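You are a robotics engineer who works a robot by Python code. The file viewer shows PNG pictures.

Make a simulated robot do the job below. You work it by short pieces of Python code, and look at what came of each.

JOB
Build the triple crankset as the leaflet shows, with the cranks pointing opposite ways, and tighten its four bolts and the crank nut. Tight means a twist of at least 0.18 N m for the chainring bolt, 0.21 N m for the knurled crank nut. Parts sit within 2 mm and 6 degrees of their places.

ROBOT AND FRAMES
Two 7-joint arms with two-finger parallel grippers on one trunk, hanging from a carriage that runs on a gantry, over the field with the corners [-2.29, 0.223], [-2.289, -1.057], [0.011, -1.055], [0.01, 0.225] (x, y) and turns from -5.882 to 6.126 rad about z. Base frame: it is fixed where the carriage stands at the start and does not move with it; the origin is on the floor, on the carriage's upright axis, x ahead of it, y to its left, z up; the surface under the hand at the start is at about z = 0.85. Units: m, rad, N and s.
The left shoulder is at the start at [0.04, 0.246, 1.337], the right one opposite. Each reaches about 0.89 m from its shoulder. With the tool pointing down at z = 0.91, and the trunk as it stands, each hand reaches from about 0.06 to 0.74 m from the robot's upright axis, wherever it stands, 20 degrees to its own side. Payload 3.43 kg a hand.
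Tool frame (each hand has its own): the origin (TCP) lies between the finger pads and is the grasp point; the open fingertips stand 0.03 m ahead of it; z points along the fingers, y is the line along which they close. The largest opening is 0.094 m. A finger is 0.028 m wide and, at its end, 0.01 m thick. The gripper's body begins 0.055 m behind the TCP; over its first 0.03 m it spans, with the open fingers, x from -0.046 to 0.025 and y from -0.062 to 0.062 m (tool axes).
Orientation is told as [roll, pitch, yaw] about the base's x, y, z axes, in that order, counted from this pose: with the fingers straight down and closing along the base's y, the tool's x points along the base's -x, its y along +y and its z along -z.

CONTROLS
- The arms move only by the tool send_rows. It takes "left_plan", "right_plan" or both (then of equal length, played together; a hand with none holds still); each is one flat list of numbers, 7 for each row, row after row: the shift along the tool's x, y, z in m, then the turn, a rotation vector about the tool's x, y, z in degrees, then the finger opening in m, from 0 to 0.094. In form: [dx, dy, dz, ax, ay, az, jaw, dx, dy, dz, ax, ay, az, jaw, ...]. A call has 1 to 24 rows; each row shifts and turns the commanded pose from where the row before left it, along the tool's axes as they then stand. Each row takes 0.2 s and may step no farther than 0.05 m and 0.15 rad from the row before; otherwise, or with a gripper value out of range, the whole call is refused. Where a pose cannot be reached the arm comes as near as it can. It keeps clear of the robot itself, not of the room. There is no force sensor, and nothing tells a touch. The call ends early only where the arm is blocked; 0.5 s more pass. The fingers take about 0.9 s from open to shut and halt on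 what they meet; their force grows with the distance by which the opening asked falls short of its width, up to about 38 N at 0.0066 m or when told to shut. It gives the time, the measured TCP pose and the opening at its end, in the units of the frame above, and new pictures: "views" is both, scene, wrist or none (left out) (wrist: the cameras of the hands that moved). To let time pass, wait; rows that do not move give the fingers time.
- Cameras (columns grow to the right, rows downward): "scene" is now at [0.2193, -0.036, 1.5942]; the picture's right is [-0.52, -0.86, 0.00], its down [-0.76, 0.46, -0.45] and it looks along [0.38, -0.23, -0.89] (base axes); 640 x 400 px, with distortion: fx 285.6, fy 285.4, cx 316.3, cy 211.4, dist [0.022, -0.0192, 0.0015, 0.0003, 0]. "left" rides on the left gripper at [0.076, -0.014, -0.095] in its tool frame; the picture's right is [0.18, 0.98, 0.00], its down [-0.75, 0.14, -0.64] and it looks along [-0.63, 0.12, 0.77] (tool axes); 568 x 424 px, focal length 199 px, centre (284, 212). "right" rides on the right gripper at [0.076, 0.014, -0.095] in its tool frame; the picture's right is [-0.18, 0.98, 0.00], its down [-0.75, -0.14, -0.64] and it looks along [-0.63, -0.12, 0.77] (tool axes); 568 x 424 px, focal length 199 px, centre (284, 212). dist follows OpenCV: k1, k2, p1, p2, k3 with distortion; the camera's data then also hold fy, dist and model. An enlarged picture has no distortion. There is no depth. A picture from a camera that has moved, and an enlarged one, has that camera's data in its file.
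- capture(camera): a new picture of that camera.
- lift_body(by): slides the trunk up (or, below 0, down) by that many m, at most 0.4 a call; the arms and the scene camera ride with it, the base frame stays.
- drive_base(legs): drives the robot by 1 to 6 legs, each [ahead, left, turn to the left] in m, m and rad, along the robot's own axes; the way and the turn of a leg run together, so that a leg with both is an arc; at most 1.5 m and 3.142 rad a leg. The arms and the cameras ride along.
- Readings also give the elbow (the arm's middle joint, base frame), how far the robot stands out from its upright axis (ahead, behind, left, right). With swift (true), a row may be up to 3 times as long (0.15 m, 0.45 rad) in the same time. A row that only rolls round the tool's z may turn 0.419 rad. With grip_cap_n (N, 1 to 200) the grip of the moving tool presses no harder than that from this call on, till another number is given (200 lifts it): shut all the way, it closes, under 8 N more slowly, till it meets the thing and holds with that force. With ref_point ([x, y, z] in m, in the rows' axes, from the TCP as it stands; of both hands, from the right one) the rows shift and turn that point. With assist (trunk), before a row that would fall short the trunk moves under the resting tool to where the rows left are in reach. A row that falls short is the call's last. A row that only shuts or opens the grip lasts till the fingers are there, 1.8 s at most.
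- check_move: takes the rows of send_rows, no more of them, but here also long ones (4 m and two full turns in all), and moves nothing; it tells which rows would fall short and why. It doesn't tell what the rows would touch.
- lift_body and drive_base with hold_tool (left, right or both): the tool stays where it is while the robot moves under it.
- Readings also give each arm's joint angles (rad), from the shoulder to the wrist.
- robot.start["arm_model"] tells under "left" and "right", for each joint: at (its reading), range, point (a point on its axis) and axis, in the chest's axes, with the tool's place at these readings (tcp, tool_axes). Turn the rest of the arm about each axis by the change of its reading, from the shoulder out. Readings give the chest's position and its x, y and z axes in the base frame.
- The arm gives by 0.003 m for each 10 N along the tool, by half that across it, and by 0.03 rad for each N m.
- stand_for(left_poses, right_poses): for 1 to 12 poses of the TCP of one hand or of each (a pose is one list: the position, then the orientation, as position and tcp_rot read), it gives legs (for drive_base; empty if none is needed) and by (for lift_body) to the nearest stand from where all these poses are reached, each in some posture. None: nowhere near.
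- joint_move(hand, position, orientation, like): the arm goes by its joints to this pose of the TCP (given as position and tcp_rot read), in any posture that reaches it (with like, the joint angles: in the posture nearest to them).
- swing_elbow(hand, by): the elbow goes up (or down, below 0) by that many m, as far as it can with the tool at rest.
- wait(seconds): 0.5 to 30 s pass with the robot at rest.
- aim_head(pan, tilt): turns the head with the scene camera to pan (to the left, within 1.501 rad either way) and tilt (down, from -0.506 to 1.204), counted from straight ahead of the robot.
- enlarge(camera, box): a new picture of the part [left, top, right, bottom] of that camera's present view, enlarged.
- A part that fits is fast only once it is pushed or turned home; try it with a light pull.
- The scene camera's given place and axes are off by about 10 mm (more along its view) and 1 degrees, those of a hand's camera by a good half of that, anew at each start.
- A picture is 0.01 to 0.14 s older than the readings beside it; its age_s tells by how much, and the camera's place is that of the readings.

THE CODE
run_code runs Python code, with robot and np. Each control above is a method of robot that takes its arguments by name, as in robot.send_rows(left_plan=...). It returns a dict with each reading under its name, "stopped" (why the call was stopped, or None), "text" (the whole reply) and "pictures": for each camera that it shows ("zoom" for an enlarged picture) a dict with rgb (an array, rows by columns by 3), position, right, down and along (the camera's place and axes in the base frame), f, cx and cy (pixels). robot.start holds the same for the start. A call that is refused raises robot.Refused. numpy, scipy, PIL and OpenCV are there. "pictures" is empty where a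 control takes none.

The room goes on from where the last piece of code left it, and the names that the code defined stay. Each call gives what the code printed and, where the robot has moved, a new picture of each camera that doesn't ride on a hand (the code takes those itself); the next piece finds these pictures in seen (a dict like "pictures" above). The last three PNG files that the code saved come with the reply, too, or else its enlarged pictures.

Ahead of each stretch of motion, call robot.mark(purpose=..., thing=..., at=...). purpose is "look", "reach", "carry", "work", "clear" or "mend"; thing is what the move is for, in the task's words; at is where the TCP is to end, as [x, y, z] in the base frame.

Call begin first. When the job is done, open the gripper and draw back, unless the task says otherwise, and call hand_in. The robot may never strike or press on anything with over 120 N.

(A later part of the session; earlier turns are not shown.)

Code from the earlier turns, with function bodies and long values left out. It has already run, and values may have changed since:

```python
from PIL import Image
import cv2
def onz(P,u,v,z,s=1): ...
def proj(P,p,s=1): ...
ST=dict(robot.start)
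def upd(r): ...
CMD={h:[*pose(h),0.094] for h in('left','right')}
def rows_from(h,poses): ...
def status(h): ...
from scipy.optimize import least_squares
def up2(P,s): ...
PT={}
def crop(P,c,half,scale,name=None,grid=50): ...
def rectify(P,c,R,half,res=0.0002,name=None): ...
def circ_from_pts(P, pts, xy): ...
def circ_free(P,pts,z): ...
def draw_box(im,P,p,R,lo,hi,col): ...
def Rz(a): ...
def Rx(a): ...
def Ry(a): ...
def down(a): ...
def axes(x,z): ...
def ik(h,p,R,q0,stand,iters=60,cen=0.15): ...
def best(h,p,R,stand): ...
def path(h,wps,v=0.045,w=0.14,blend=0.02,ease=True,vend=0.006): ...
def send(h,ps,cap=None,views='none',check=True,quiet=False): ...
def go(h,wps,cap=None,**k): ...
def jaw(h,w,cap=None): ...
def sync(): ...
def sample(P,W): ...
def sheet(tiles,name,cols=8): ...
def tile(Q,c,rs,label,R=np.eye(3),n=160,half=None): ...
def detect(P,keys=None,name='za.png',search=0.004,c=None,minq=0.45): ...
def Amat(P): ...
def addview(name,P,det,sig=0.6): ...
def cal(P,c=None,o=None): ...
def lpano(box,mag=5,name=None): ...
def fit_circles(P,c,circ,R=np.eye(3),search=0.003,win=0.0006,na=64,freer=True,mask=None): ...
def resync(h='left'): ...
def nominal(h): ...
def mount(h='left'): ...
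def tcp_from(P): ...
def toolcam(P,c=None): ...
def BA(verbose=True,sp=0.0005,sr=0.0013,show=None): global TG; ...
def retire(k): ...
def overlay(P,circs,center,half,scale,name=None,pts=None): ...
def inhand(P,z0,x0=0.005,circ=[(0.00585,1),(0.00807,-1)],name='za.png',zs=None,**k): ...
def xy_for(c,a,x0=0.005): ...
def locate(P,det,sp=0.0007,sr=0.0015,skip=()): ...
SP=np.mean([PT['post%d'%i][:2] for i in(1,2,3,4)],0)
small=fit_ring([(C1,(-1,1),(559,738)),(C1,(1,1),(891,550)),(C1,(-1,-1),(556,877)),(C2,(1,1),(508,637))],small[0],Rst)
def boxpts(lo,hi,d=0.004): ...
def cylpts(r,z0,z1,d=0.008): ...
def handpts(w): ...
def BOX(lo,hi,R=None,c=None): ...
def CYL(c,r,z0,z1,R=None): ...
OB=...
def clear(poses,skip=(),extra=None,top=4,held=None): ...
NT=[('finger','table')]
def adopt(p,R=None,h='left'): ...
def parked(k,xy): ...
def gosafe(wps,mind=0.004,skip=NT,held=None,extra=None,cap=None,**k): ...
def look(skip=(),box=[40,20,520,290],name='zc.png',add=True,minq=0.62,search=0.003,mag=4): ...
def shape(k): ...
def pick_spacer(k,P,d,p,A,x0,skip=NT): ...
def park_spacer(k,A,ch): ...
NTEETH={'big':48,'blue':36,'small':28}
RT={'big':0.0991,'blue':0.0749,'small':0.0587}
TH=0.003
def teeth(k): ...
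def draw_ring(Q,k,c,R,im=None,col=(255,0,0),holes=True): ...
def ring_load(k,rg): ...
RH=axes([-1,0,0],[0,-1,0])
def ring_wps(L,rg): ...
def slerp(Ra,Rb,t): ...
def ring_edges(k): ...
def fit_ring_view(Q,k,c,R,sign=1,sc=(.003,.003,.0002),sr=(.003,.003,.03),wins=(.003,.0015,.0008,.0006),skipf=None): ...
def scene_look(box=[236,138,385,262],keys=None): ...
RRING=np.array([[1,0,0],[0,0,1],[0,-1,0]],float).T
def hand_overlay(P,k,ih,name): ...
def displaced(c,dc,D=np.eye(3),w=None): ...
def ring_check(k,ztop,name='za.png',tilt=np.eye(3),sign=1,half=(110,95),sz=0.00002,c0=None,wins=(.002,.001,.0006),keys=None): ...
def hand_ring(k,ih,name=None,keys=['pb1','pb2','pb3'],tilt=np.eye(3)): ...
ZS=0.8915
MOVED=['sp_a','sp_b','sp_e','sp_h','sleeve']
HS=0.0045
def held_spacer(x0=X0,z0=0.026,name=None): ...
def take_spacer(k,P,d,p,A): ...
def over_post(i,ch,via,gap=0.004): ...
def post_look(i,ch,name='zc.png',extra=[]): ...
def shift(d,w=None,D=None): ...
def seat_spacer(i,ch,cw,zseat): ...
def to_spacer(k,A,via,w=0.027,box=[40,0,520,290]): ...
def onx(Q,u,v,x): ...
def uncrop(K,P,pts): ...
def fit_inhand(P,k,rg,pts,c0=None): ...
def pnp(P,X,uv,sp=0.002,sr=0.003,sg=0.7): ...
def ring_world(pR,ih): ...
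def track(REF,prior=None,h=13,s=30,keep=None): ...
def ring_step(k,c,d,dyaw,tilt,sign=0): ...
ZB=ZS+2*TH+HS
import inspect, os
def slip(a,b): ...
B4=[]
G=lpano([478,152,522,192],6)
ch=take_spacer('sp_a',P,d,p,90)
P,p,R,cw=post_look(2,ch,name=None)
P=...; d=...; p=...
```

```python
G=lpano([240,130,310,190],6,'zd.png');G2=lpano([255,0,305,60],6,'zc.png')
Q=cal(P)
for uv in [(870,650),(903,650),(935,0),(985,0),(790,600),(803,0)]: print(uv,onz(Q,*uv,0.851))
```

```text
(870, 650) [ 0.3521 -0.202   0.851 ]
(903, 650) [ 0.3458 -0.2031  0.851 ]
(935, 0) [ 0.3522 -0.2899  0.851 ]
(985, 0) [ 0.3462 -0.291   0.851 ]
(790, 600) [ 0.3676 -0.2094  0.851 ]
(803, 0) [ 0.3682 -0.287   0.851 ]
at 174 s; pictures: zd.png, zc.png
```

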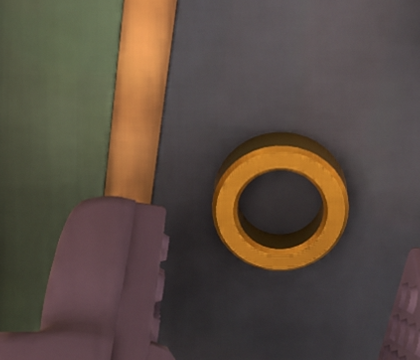

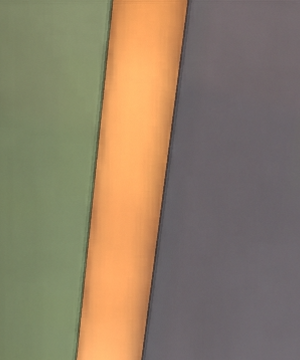

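```python
SMV=[cal(P)]
ch=take_spacer('sp_g',P,d,p,-90)
over_post(1,ch,[([0.335,-0.19,0.975],down(-90),0),([0.39,-0.14,0.99],down(-92),0),([0.58,-0.09,0.99],down(-105),0),([0.645,-0.10,0.985],down(-112),0)])
P,p,R,cw=post_look(1,ch,name=None)
```

```text
clearance mm: finger/bigstand 6.7@5, body/spr1 11.3@5, finger/spr1stand 14.3@5, finger/red 17.2@0
left t 175.2 pos [ 0.3316 -0.1996  0.8791] rpy deg [-0.4  0.1 90. ] w 0.0263 | err mm [ 1.5  0.1 -2.5] deg [-0.06 -0.4   0.01] q [1.513, 0.422, -2.164, 1.909, -1.0, -0.25, -0.843] stop None
left t 176.5 pos [ 0.3314 -0.1998  0.88  ] rpy deg [ 0.1  0.1 90. ] w 0.0163 | err mm [ 1.3 -0.1 -1.6] deg [-0.06  0.06 -0.05] q [1.513, 0.428, -2.164, 1.909, -0.997, -0.243, -0.852] stop None
  held [ 0.0072 -0.0003  0.0242] q 0.68 [5.52 8.39]
  clearance mm: body/spindle 8.2@26, finger/blueseat 9.8@29, finger/hub 10.7@29, finger/bigstand 11.7@0
left t 179.9 pos [ 0.6549 -0.1264  0.9393] rpy deg [-0.2  0.2 66.2] w 0.0163 | err mm [ 1.8  0.1 -2.5] deg [-0.23 -0.09  0.06] q [1.682, 0.881, -2.192, 1.41, -1.047, 0.148, -2.142] stop None
post2 [-1.2 -1.4] [3.27 4.84] q0.65 | post3 [-1.2 -1.1] [3.61 4.57] q0.84 | post4 [-1.2 -1.3] [3.37 4.8 ] q0.92 | 
  true tcp [ 0.6537 -0.126   0.9403] - cmd mm [ 0.65  0.52 -1.48] deg [-0.14 -0.05  0.14] n 3
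  spacer - post mm [0.69 0.46] gap 2.53
at 180 s; pictures: scene, za.png, zb.png
```

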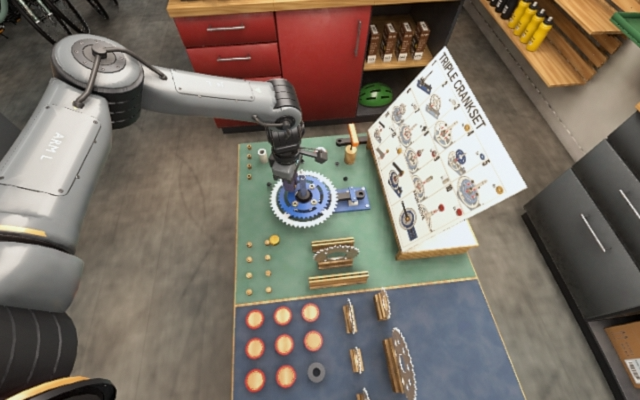

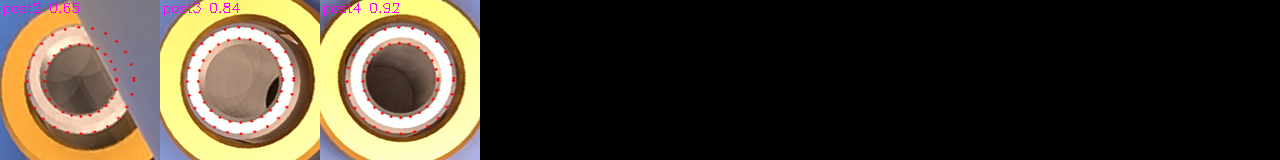

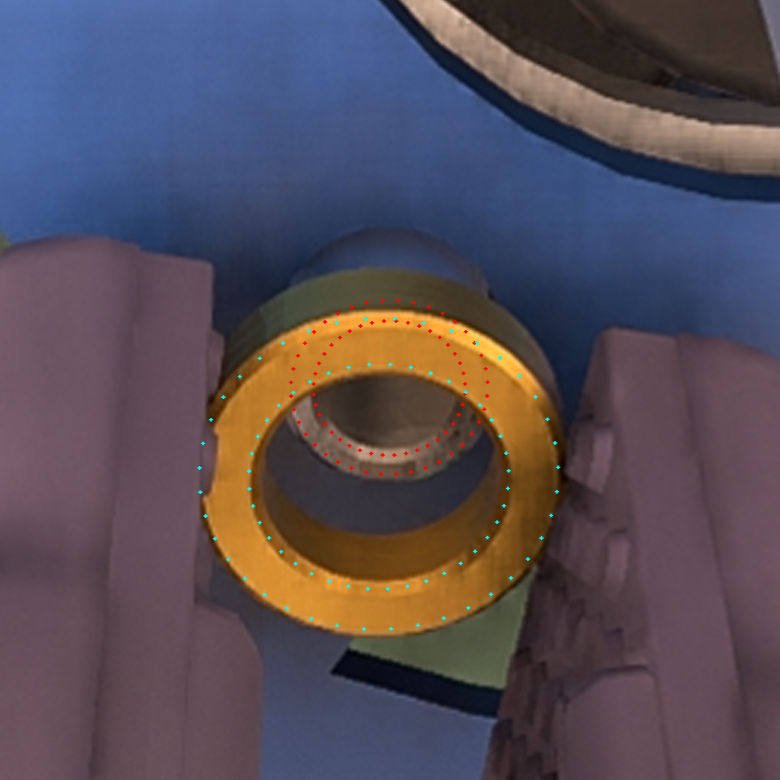

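```python
seat_spacer(1,ch,cw,ZB)
print(RH,RRING,small)
```

```text
post2 [ 0.7 -1.5] [3.26 4.82] q0.78 | post3 [ 0.5 -0.8] [3.58 4.54] q0.81 | post4 [ 0.2 -1. ] [3.36 4.76] q0.85 | 
  true tcp [ 0.6526 -0.1268  0.9395] - cmd mm [ 0.24  0.21 -0.67] deg [-0.28 -0.22  0.18] n 3
  spacer - post mm [-0.34 -0.37] gap 1.82
left t 181.3 pos [ 0.6546 -0.1274  0.9319] rpy deg [-0.2  0.2 66.2] w 0.0163 | err mm [ 2.1 -0.6 -1.5] deg [-0.23 -0.09  0.06] q [1.665, 0.873, -2.192, 1.4, -1.033, 0.147, -2.14] stop None
  held [ 0.0069 -0.0002  0.0241] q 0.77 [5.88 8.01]
post2 [ 0.3 -1.4] [3.25 4.81] q0.78 | post3 [ 0.2 -0.5] [3.57 4.52] q0.80 | post4 [-0.5 -0.8] [3.39 4.74] q0.79 | 
  true tcp [ 0.6531 -0.1269  0.9331] - cmd mm [ 0.59 -0.16 -0.32] deg [-0.15 -0.17  0.14] n 3
  spacer - post mm [ 0.16 -0.5 ] gap -4.61
left t 182.1 pos [ 0.6545 -0.1274  0.9318] rpy deg [-0.2  0.2 66.2] w 0.0262 | err mm [ 2.  -0.6 -1.6] deg [-0.23 -0.09  0.06] q [1.665, 0.873, -2.192, 1.4, -1.033, 0.145, -2.14] stop None
[[-1. -0.  0.]
 [ 0. -0. -1.]
 [ 0. -1.  0.]] [[ 1.  0.  0.]
 [ 0.  0. -1.]
 [ 0.  1.  0.]] (array([ 0.4265, -0.2249,  0.9168]), array([[-0.0092,  0.0074, -0.9999],
       [-0.9999,  0.0064,  0.0092],
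       [ 0.0065,  1.    ,  0.0073]]))
at 182 s; pictures: scene, za.png, zb.png, zc.png
```

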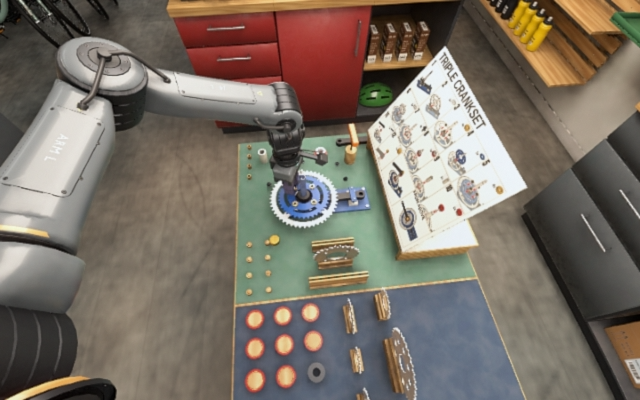

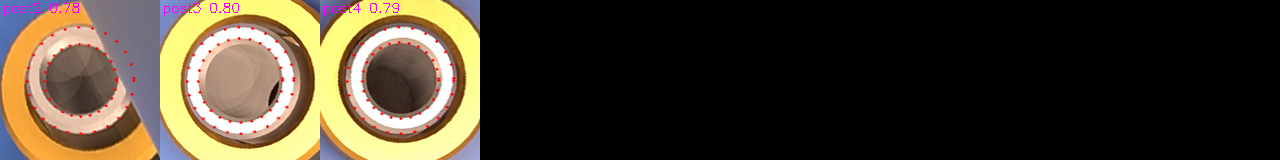

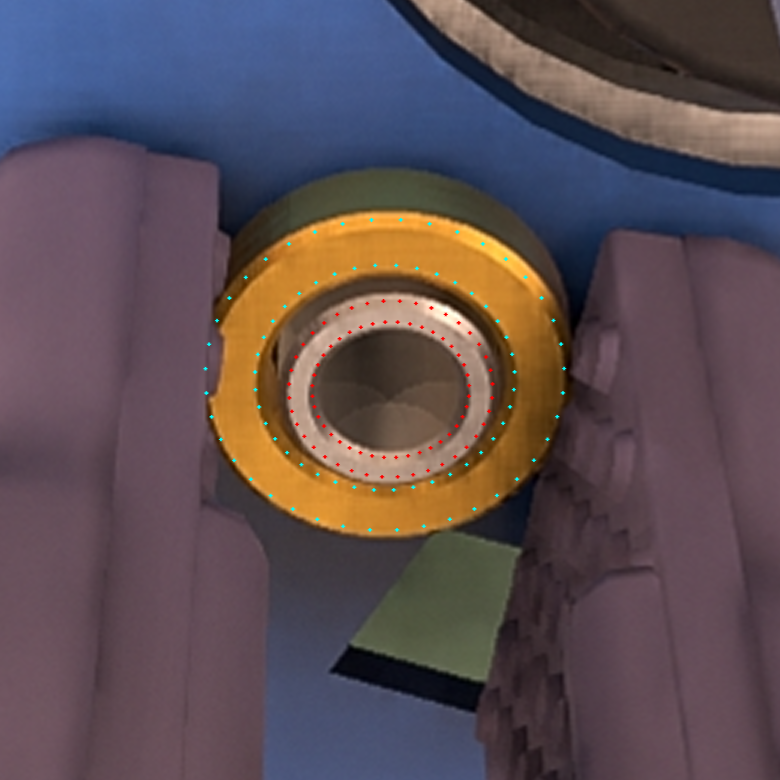

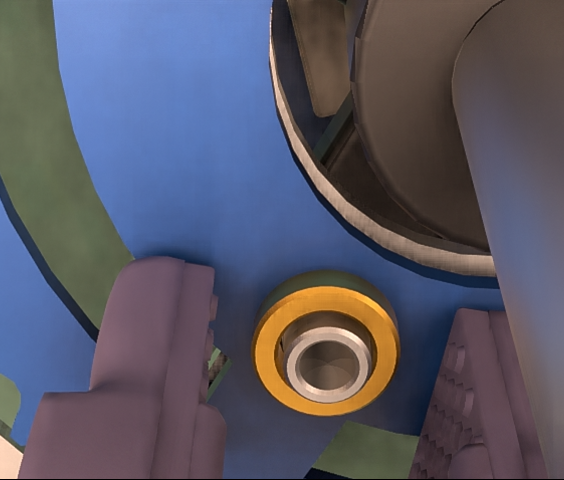

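```python
for i in(1,2,3,4): OB['spacer%d'%i]=CYL(PT['post%d'%i],.0085,ZS+TH,ZB+HS)
OB.pop('spacer4b',None)
cs=small[0]+small[1]@[0,0,-TH/2];print(cs,RT,NTEETH)
rg=0.0737;TILT=6.7;RF=RH@Rz(180);RFt=Rx(TILT)@RF;R0_=down(-90);print(RF)
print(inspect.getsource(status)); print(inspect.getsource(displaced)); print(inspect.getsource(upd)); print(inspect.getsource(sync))
sx,sy,sz=cs
L=[([sx,sy,0.975],R0_),([sx+0.008,sy+0.008,1.03],slerp(R0_,RFt,0.12)),([0.52,-0.19,1.08],slerp(R0_,RFt,0.55)),([0.595,-0.166,1.07],slerp(R0_,RFt,0.92)),([*SP,1.048],RFt),([*SP,0.99],RFt),([*SP,0.921],RFt)]
sav=list(CMD['left']);CMD['left']=[cs+[0,0,rg],R0_,0]
ps=path('left',ring_wps(L,rg),blend=0.025,w=0.13);CMD['left']=sav
dd=clear(ps[2:],['smallstand','small']+[('load','post%d'%i) for i in(1,2,3,4)],ring_load('small',rg),held=.003,top=8)
dd=clear(ring_wps([([*SP,0.9065+0.035*.122+.0015],RFt)],rg),['smallstand','small'],ring_load('small',rg),held=.003,top=12)
print([k for k in ST]); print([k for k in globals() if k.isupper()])
```

```text
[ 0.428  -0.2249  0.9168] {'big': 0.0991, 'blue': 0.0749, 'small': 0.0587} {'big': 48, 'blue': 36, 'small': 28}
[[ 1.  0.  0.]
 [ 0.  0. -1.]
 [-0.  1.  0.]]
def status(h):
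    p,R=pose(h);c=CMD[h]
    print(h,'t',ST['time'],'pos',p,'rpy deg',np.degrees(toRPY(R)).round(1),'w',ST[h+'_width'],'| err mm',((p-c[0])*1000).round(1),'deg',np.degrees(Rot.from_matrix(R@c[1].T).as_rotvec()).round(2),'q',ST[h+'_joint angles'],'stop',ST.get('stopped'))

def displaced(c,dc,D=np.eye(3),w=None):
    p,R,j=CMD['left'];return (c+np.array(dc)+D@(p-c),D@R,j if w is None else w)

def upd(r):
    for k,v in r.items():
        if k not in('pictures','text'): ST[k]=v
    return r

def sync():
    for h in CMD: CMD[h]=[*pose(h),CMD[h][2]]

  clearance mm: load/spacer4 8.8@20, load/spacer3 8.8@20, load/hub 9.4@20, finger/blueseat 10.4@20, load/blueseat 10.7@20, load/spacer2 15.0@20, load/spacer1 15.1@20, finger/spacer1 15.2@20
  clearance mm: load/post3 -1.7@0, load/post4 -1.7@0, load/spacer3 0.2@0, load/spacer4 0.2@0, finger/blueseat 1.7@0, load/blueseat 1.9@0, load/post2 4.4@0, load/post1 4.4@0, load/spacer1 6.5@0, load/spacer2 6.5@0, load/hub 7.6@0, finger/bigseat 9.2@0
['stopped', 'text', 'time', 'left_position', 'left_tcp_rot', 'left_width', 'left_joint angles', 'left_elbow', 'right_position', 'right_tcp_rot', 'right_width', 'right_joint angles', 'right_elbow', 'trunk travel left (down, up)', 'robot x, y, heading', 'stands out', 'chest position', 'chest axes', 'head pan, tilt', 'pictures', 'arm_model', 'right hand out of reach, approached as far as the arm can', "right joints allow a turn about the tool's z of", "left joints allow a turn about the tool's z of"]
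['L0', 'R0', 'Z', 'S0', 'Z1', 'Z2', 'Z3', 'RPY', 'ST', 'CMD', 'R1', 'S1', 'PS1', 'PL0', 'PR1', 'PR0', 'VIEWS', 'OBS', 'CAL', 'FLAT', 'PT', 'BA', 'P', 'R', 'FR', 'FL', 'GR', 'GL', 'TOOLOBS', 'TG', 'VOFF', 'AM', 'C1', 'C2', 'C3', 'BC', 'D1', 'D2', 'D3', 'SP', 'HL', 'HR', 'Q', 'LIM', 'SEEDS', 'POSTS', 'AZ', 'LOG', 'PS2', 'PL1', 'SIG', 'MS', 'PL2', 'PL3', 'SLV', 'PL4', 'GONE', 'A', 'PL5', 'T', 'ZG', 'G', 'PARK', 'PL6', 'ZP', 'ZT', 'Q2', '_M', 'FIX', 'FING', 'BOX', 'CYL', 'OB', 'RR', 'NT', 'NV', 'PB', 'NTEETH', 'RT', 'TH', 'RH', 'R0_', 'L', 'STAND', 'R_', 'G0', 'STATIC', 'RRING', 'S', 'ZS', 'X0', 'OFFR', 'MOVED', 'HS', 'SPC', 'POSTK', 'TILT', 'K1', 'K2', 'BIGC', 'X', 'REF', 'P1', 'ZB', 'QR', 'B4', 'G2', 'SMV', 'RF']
at 182 s; pictures: none, as the robot has not moved
```

```python
p0,Rc,_=CMD['left']
app=[(np.r_[p0[:2],0.976],Rc,.026),([0.64,-0.105,1.01],down(-110),.026),([0.56,-0.125,1.04],down(-100),.024),([sx+.01,sy+.01,1.045],down(-90),.022),([sx,sy,1.022],down(-90),.02)]
full=[(np.array(a,float),b,c_) for a,b,c_ in app]+[(cs+[0,0,rg],R0_,0.01)]+ring_wps(L,rg)+ring_wps([([*SP,0.912],RFt)],rg)
print(robot.check_move(left_plan=rows_from('left',full))['text'])
robot.mark(purpose='reach',thing='small chainring',at=[float(sx),float(sy),float(sz+rg)])
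gosafe(app,blend=0.018,skip=NT+[('finger','spacer1'),('finger','blueseat')])
P,d,p,R=look(box=[60,0,520,290],mag=4,minq=0.7,skip=MOVED,add=False)
Q=crop(cal(P),proj(cal(P),cs),(300,400),2);im=draw_ring(Q,'small',*small);Image.fromarray(im).save('zb.png')
```

```text
every row is in reach
  clearance mm: body/spindle 7.8@0, finger/post1 8.5@0, finger/hub 10.3@0, body/thread 12.3@0
left t 185.0 pos [ 0.4274 -0.2247  1.0209] rpy deg [-0.2  0.1 90.2] w 0.0223 | err mm [-0.6  0.2 -1.1] deg [-0.06 -0.17  0.24] q [1.806, 0.618, -2.032, 1.918, -1.206, 0.068, -1.002] stop None
post2 [-0.6 -3.4] [3.16 4.84] q0.75 | post3 [-0.6 -3.1] [3.18 4.86] q0.81 | t4 [-0.3 -3.4] [3.18 6.06] q0.90 | 
  true tcp [ 0.4276 -0.2239  1.0206] - cmd mm [-0.42  1.   -1.44] deg [-0.11 -0.25  0.27] n 3
at 185 s; pictures: scene, zc.png, za.png, zb.png
```

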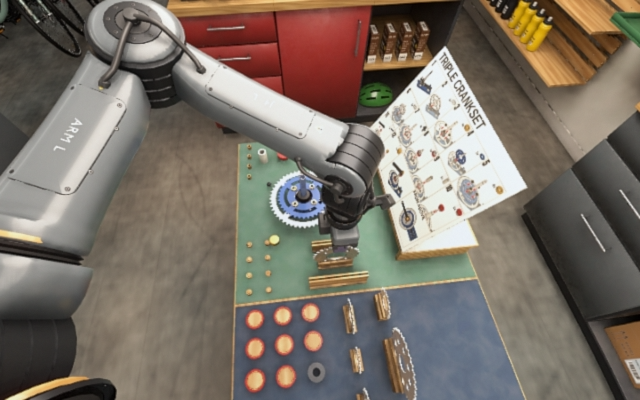

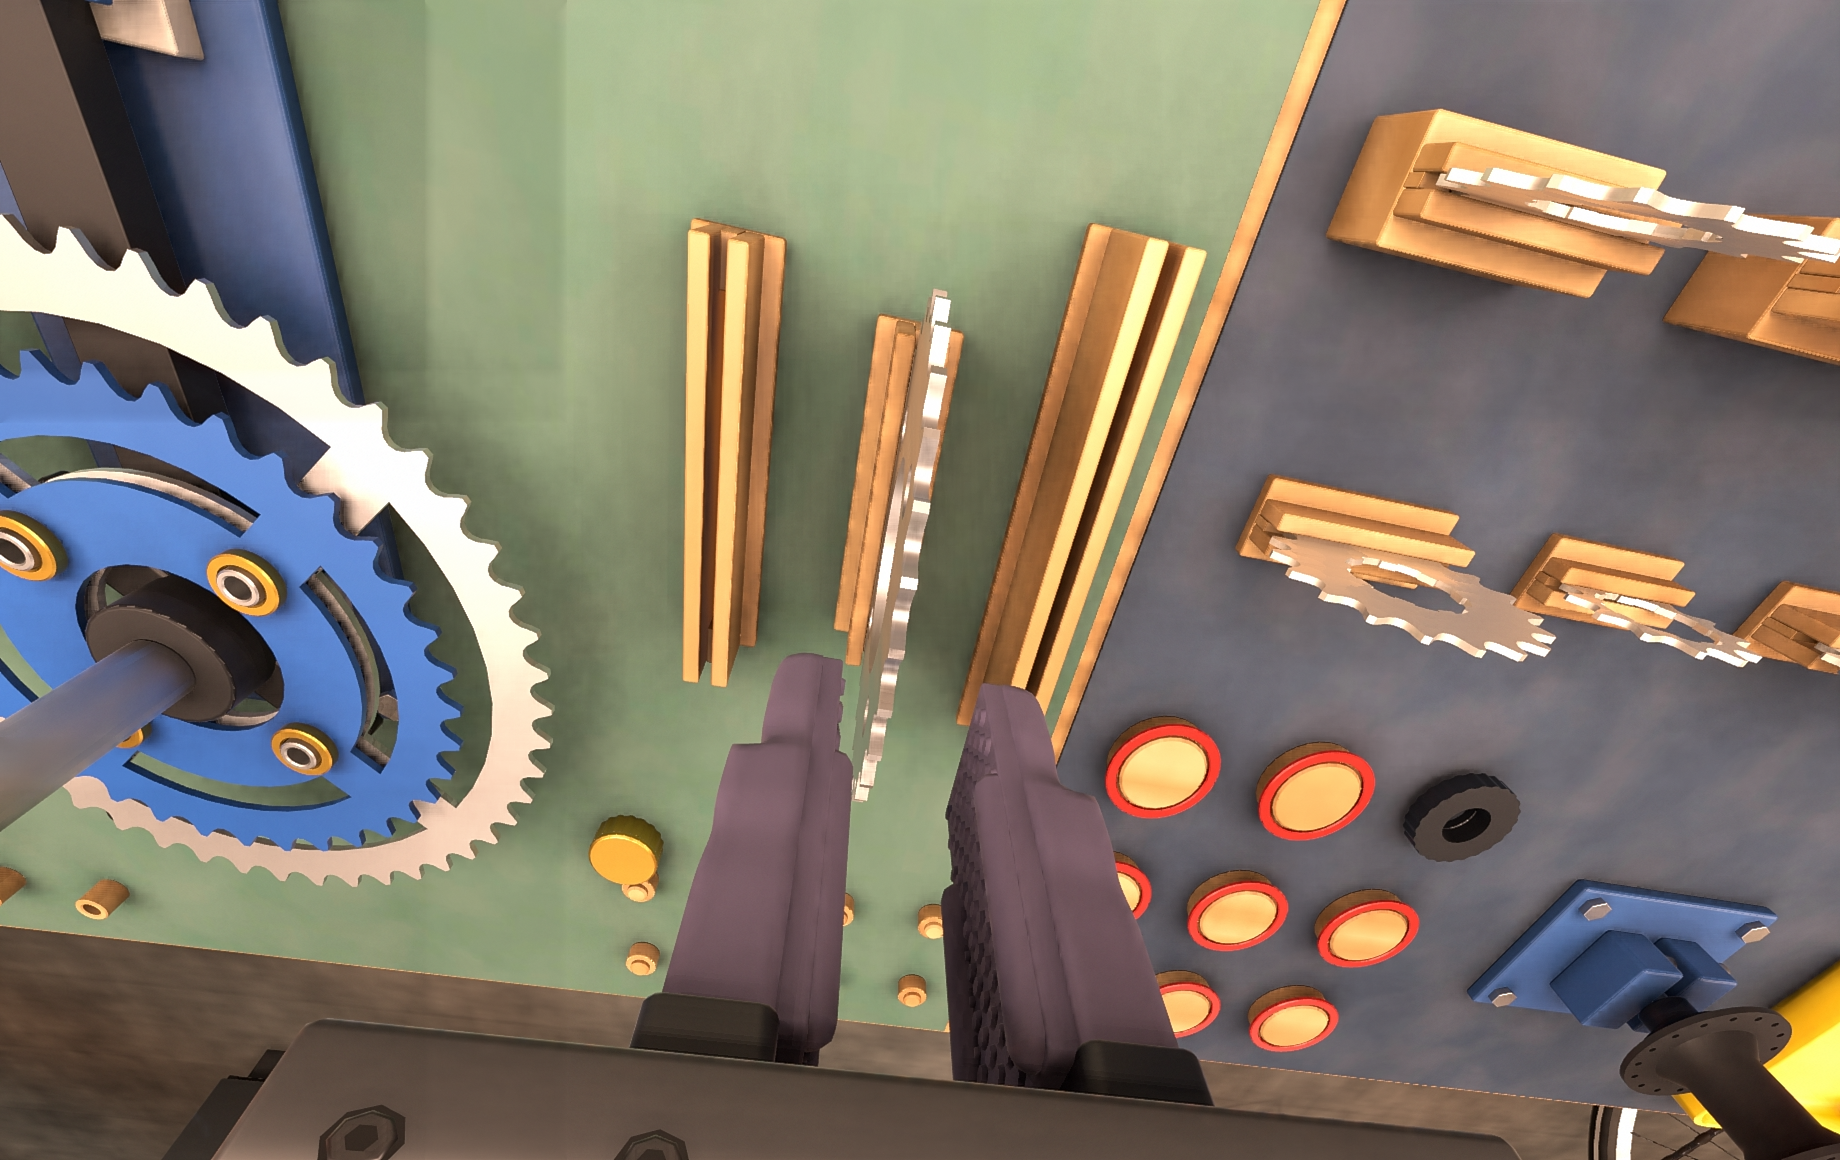

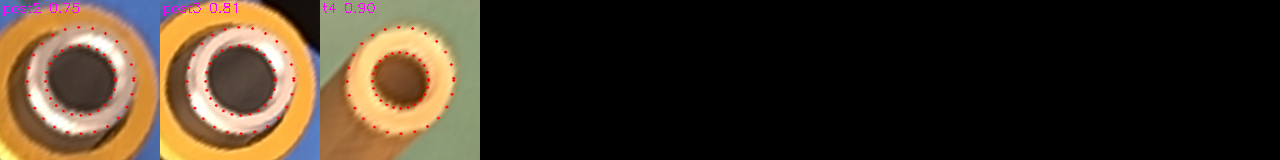

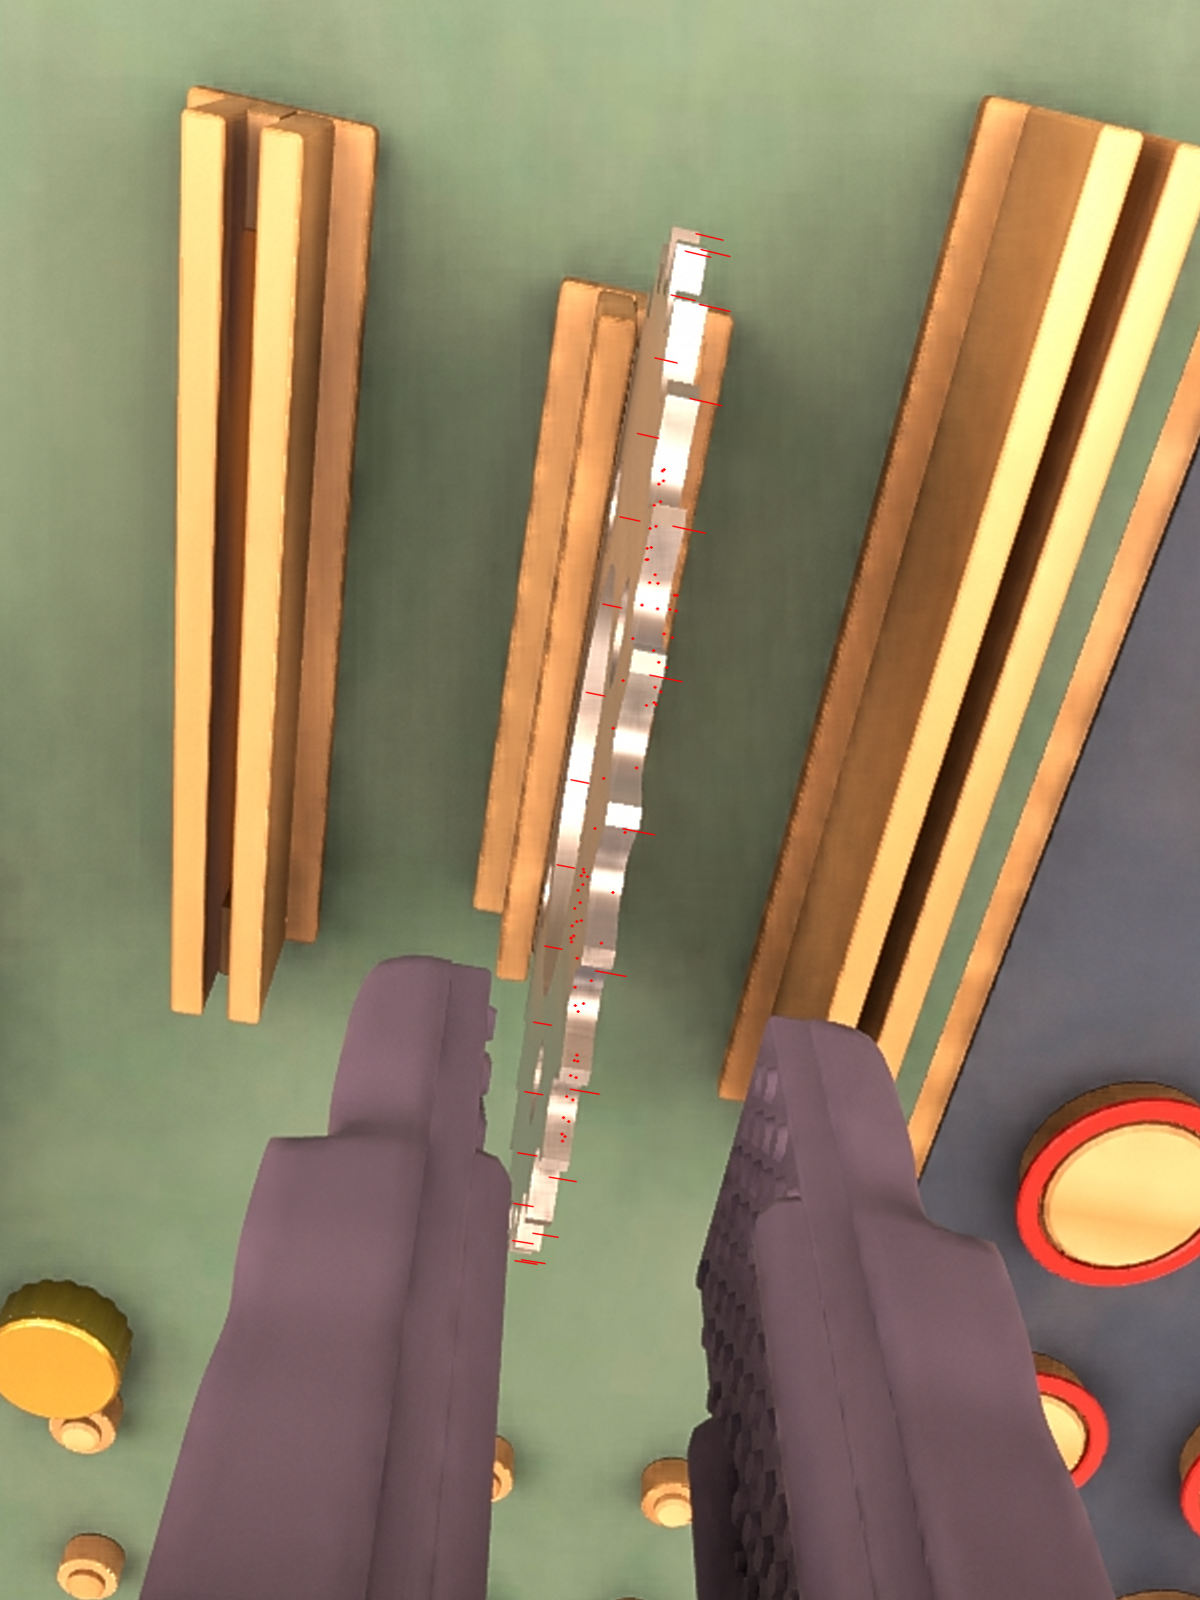

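```python
pts=np.array([(703,299,673,296),(698,391,667,387),(685,518,654,515),(666,664,632,660),(641,818,607,815),(615,958,583,955),(590,1078,560,1075)],float)
T=teeth('small');uv=proj(Q,small[0]+T@small[1].T);top=(small[0]+T@small[1].T)[:,2]>sz
idx=[int(np.argmin(np.linalg.norm(uv-q_[:2]-[17,15],axis=1)+1e3*~top)) for q_ in pts];print(idx)
def res(x):
    R_=cv2.Rodrigues(x[3:])[0]@small[1];c=small[0]+x[:3]
    return np.r_[(proj(Q,c+T[idx]@R_.T)-pts[:,:2]).ravel()/2,(proj(Q,c+(T[idx]-[0,0,TH])@R_.T)-pts[:,2:]).ravel()/2,x/[.003,.003,.001,.01,.015,.02]]
s=least_squares(res,np.zeros(6),x_scale=.001);print((s.x[:3]*1000).round(2),np.degrees(s.x[3:]).round(2),np.abs(s.fun[:-6]).max())
Rs=cv2.Rodrigues(s.x[3:])[0]@small[1];cs=small[0]+s.x[:3]+Rs@[0,0,-TH/2];print(cs,Rs,'top',cs+Rs@[0,.05,0])
adopt(p);tp=cs+Rs@[0,.05,0];sx,sy,sz=(tp[0]+cs[0])/2,cs[1],cs[2]
gosafe([([sx,sy,sz+rg],R0_,0.014)],skip=NT+['small'],v=0.02,vend=0.004)
Pg=lpano([150,0,400,290],4,'zb.png')
```

```text
[1, 2, 3, 4, 5, 6, 7]
[ 2.06  0.07 -1.78] [ 0.54 -0.95  0.6 ] 1.5335836250395118
[ 0.4301 -0.2248  0.915 ] [[ 0.0013 -0.0093 -1.    ]
 [-1.     -0.003  -0.0012]
 [-0.003   1.     -0.0093]] top [ 0.4296 -0.225   0.965 ]
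  clearance mm: finger/bluestand 71.3@7, finger/bigstand 72.1@7, finger/smallstand 75.1@7, finger/spr1 97.5@7
left t 186.5 pos [ 0.4307 -0.2255  0.9884] rpy deg [-0.2 -0.1 90.2] w 0.0189 | err mm [ 0.9 -0.7 -0.3] deg [ 0.06 -0.17  0.24] q [1.742, 0.606, -2.056, 1.874, -1.164, 0.019, -1.031] stop None
at 187 s; pictures: scene, zb.png
```

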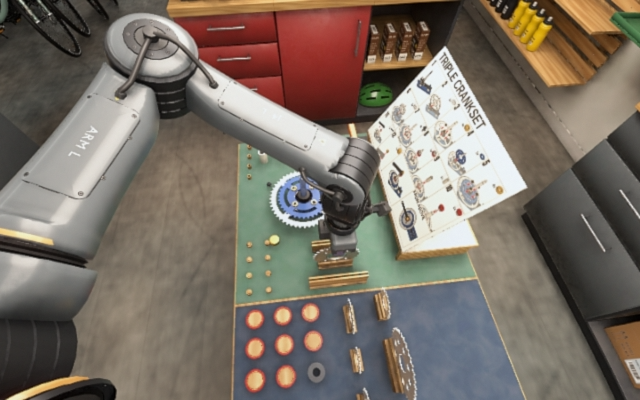

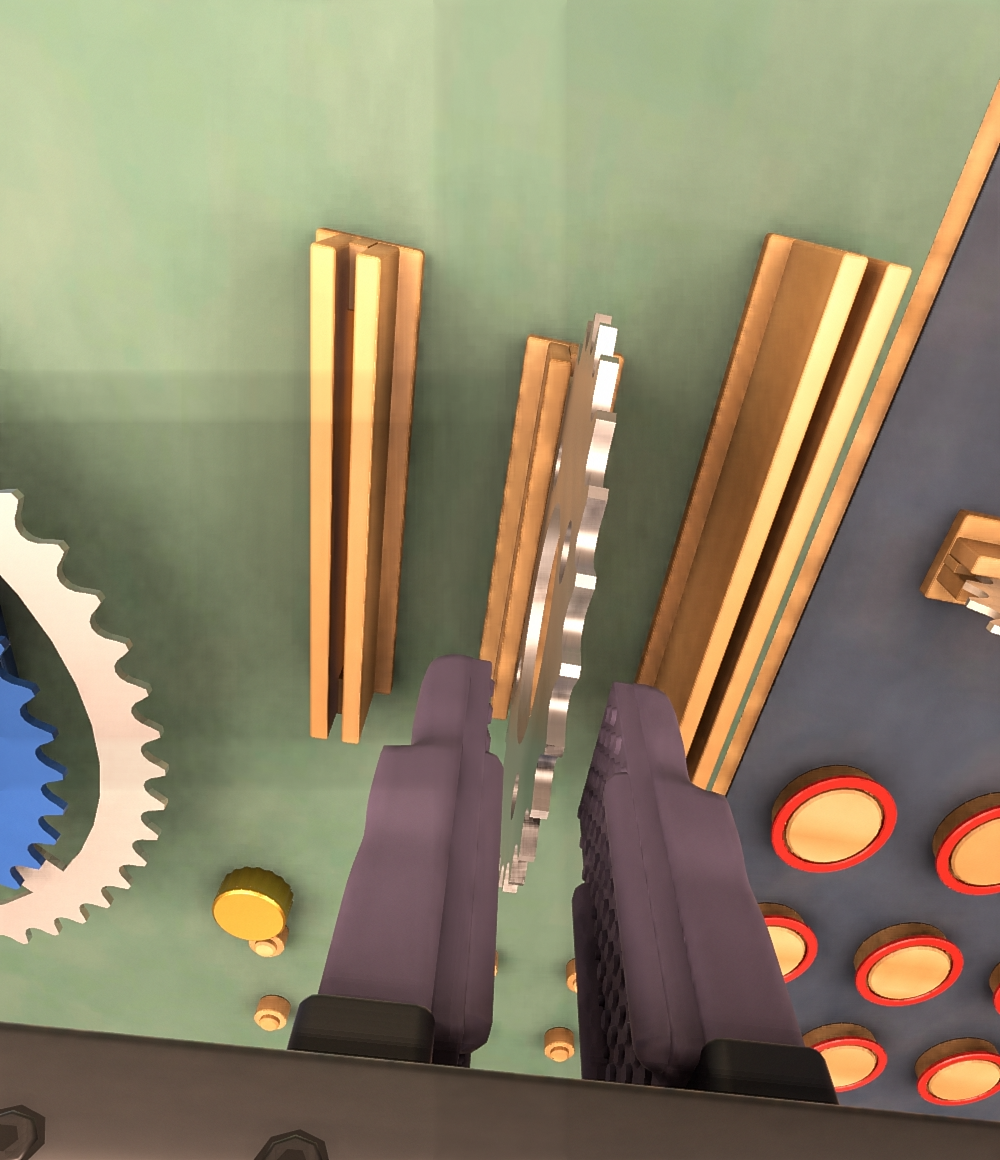

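```python
jaw('left',0.0,cap=200)
assert 0.0005<ST['left_width']<0.004
Pg=lpano([200,0,400,290],6)
del OB['small']
robot.mark(purpose='carry',thing='small chainring',at=[float(SP[0]),float(SP[1]+rg),0.92])
L=[([sx,sy,0.975],R0_),([sx+0.008,sy+0.008,1.03],slerp(R0_,RFt,0.12)),([0.52,-0.19,1.08],slerp(R0_,RFt,0.55)),([0.595,-0.166,1.07],slerp(R0_,RFt,0.92)),([*SP,1.048],RFt),([*SP,0.99],RFt),([*SP,0.922],RFt)]
ps=path('left',ring_wps(L,rg),blend=0.025,w=0.13);dd=clear(ps[2:],['smallstand']+[('load','post%d'%i) for i in(1,2,3,4)],ring_load('small',rg),held=.003,top=6);assert dd>0.008
send('left',ps)
Ph=lpano([150,0,450,290],5,'zc.png')
c,yaw=ring_check('small',0.9235,name='za.png',tilt=Rx(TILT),sign=1,wins=(.004,.003,.0015,.0008,.0006),half=(100,90))
```

```text
left t 187.1 pos [ 0.4302 -0.2254  0.9884] rpy deg [-0.1 -0.1 90.2] w 0.0026 | err mm [ 0.4 -0.6 -0.3] deg [ 0.06 -0.06  0.24] q [1.742, 0.606, -2.056, 1.874, -1.164, 0.021, -1.033] stop None
  clearance mm: load/spacer4 9.8@20, load/spacer3 9.8@20, load/hub 10.0@20, finger/blueseat 11.4@20, load/blueseat 11.7@20, finger/spacer1 15.6@20
left t 192.1 pos [ 0.6268 -0.0871  0.9311] rpy deg [  83.4    0.2 -179.9] w 0.0025 | err mm [ 3.1 -0.2  0.5] deg [-0.12 -0.17  0.15] q [0.867, 1.201, -2.079, 1.335, 1.047, 0.497, -0.086] stop None
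  scene off [ 0.   0.5  0.1 -0.1  0.1 -0.1]
  marks {'pb4': 0.1, 'spin': 0.1, 't1': 0.0, 't2': 0.0, 't3': 0.1, 'keyh': 0.1, 'crhole': 0.1, 'cupA': 0.2, 'cupB': 0.1}
  ring fit n 150 inliers 149 shift mm [ 2.05 -3.06 -0.  ] deg [0.01 0.01 0.15]
  ring - posts mm [ 2.05 -3.06] z 0.9235 yaw 0.15
at 192 s; pictures: scene, zc.png, za.png
```

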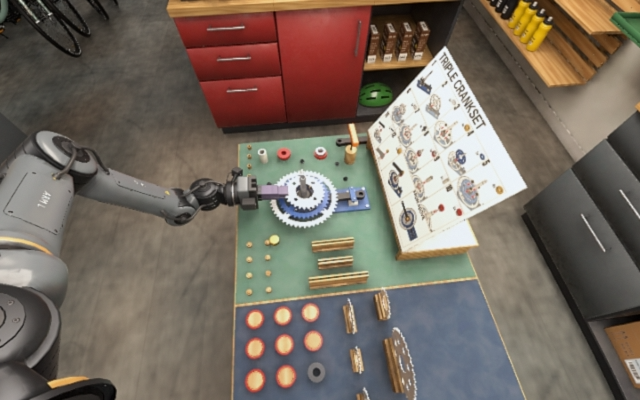

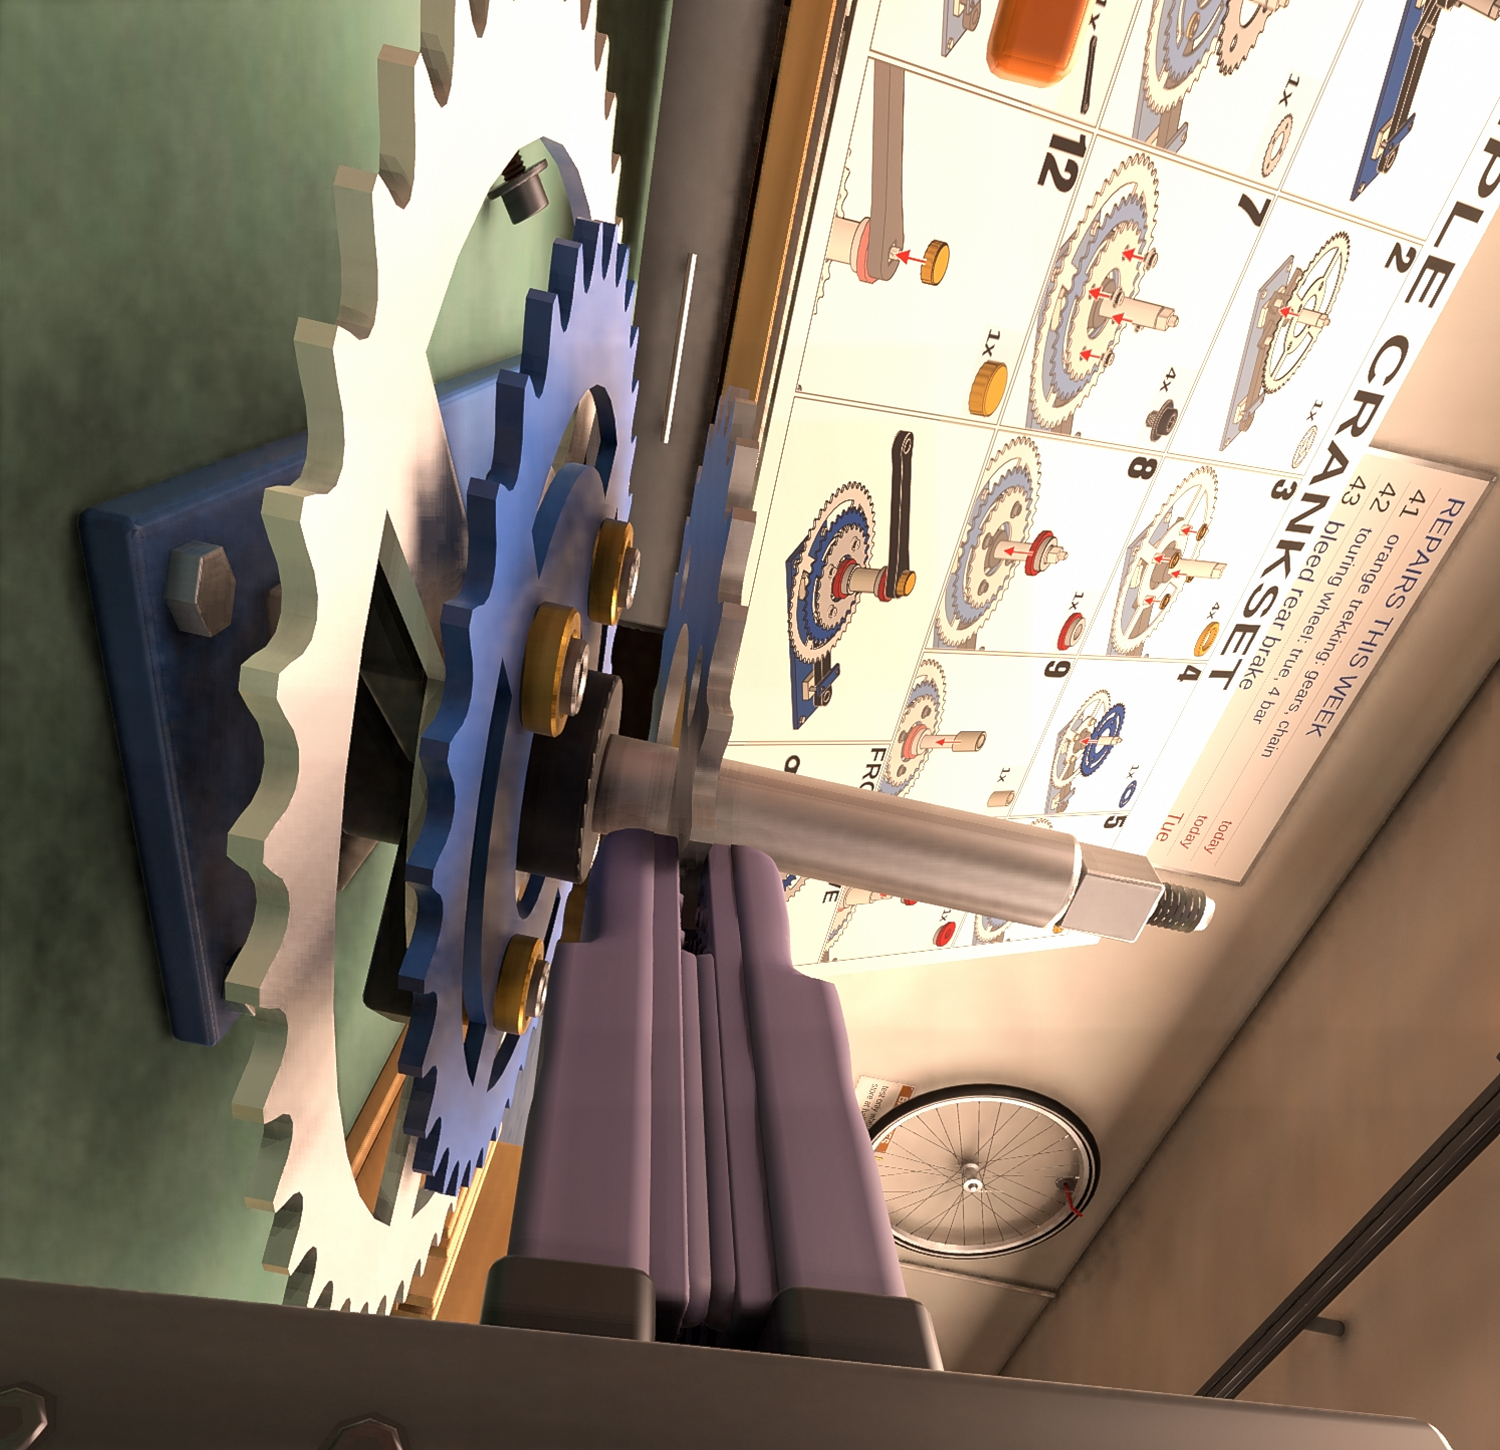

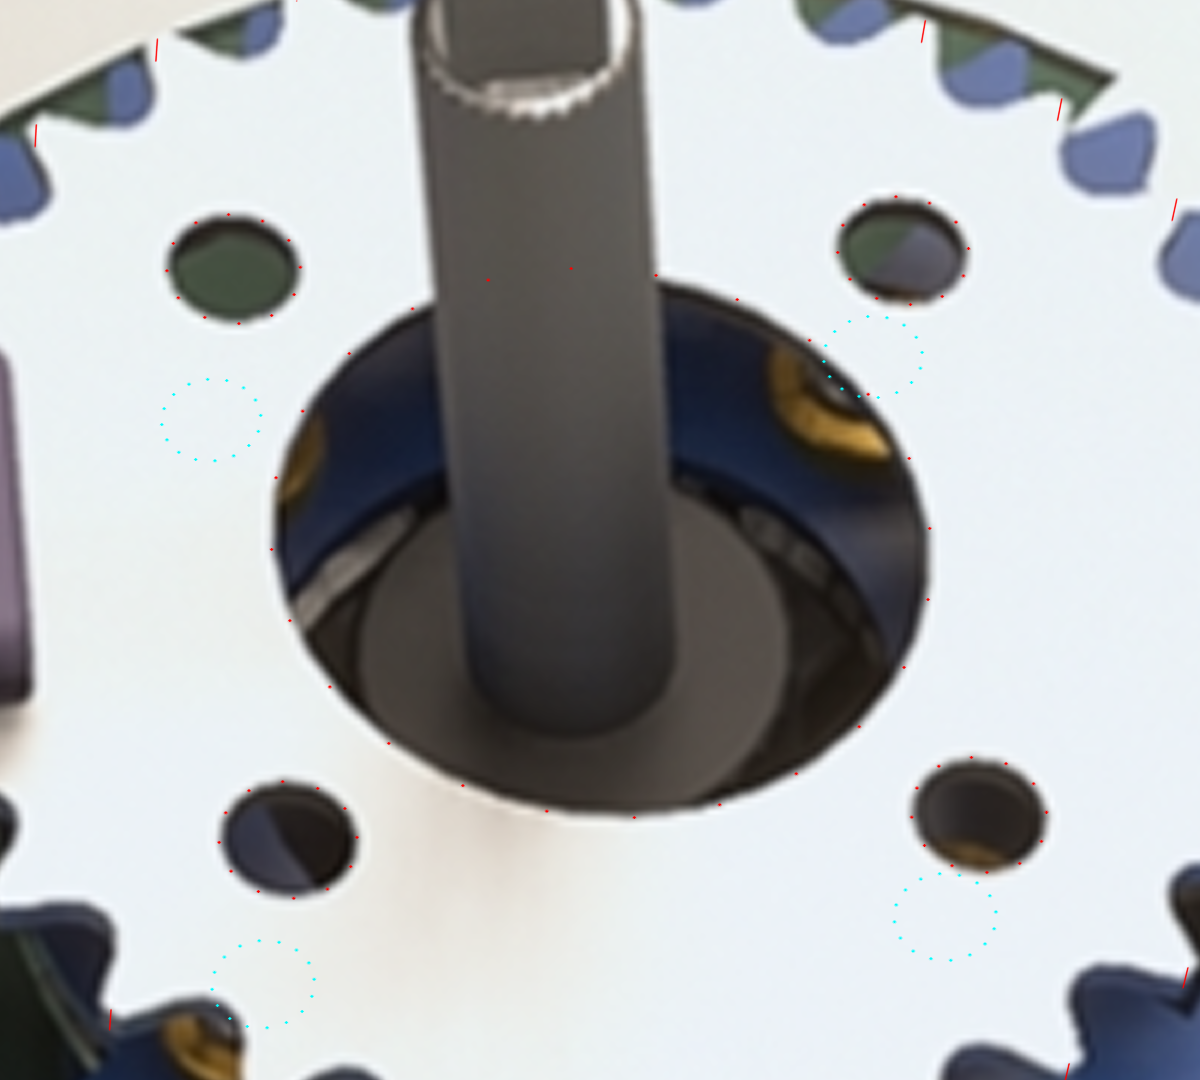

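```python
K1=crop(Ph,(640,700),(150,350),2.6,'za.png'); K2=crop(Ph,(320,650),(130,620),1.5,'zb.png')
```

```text
at 192 s; pictures: za.png, zb.png
```

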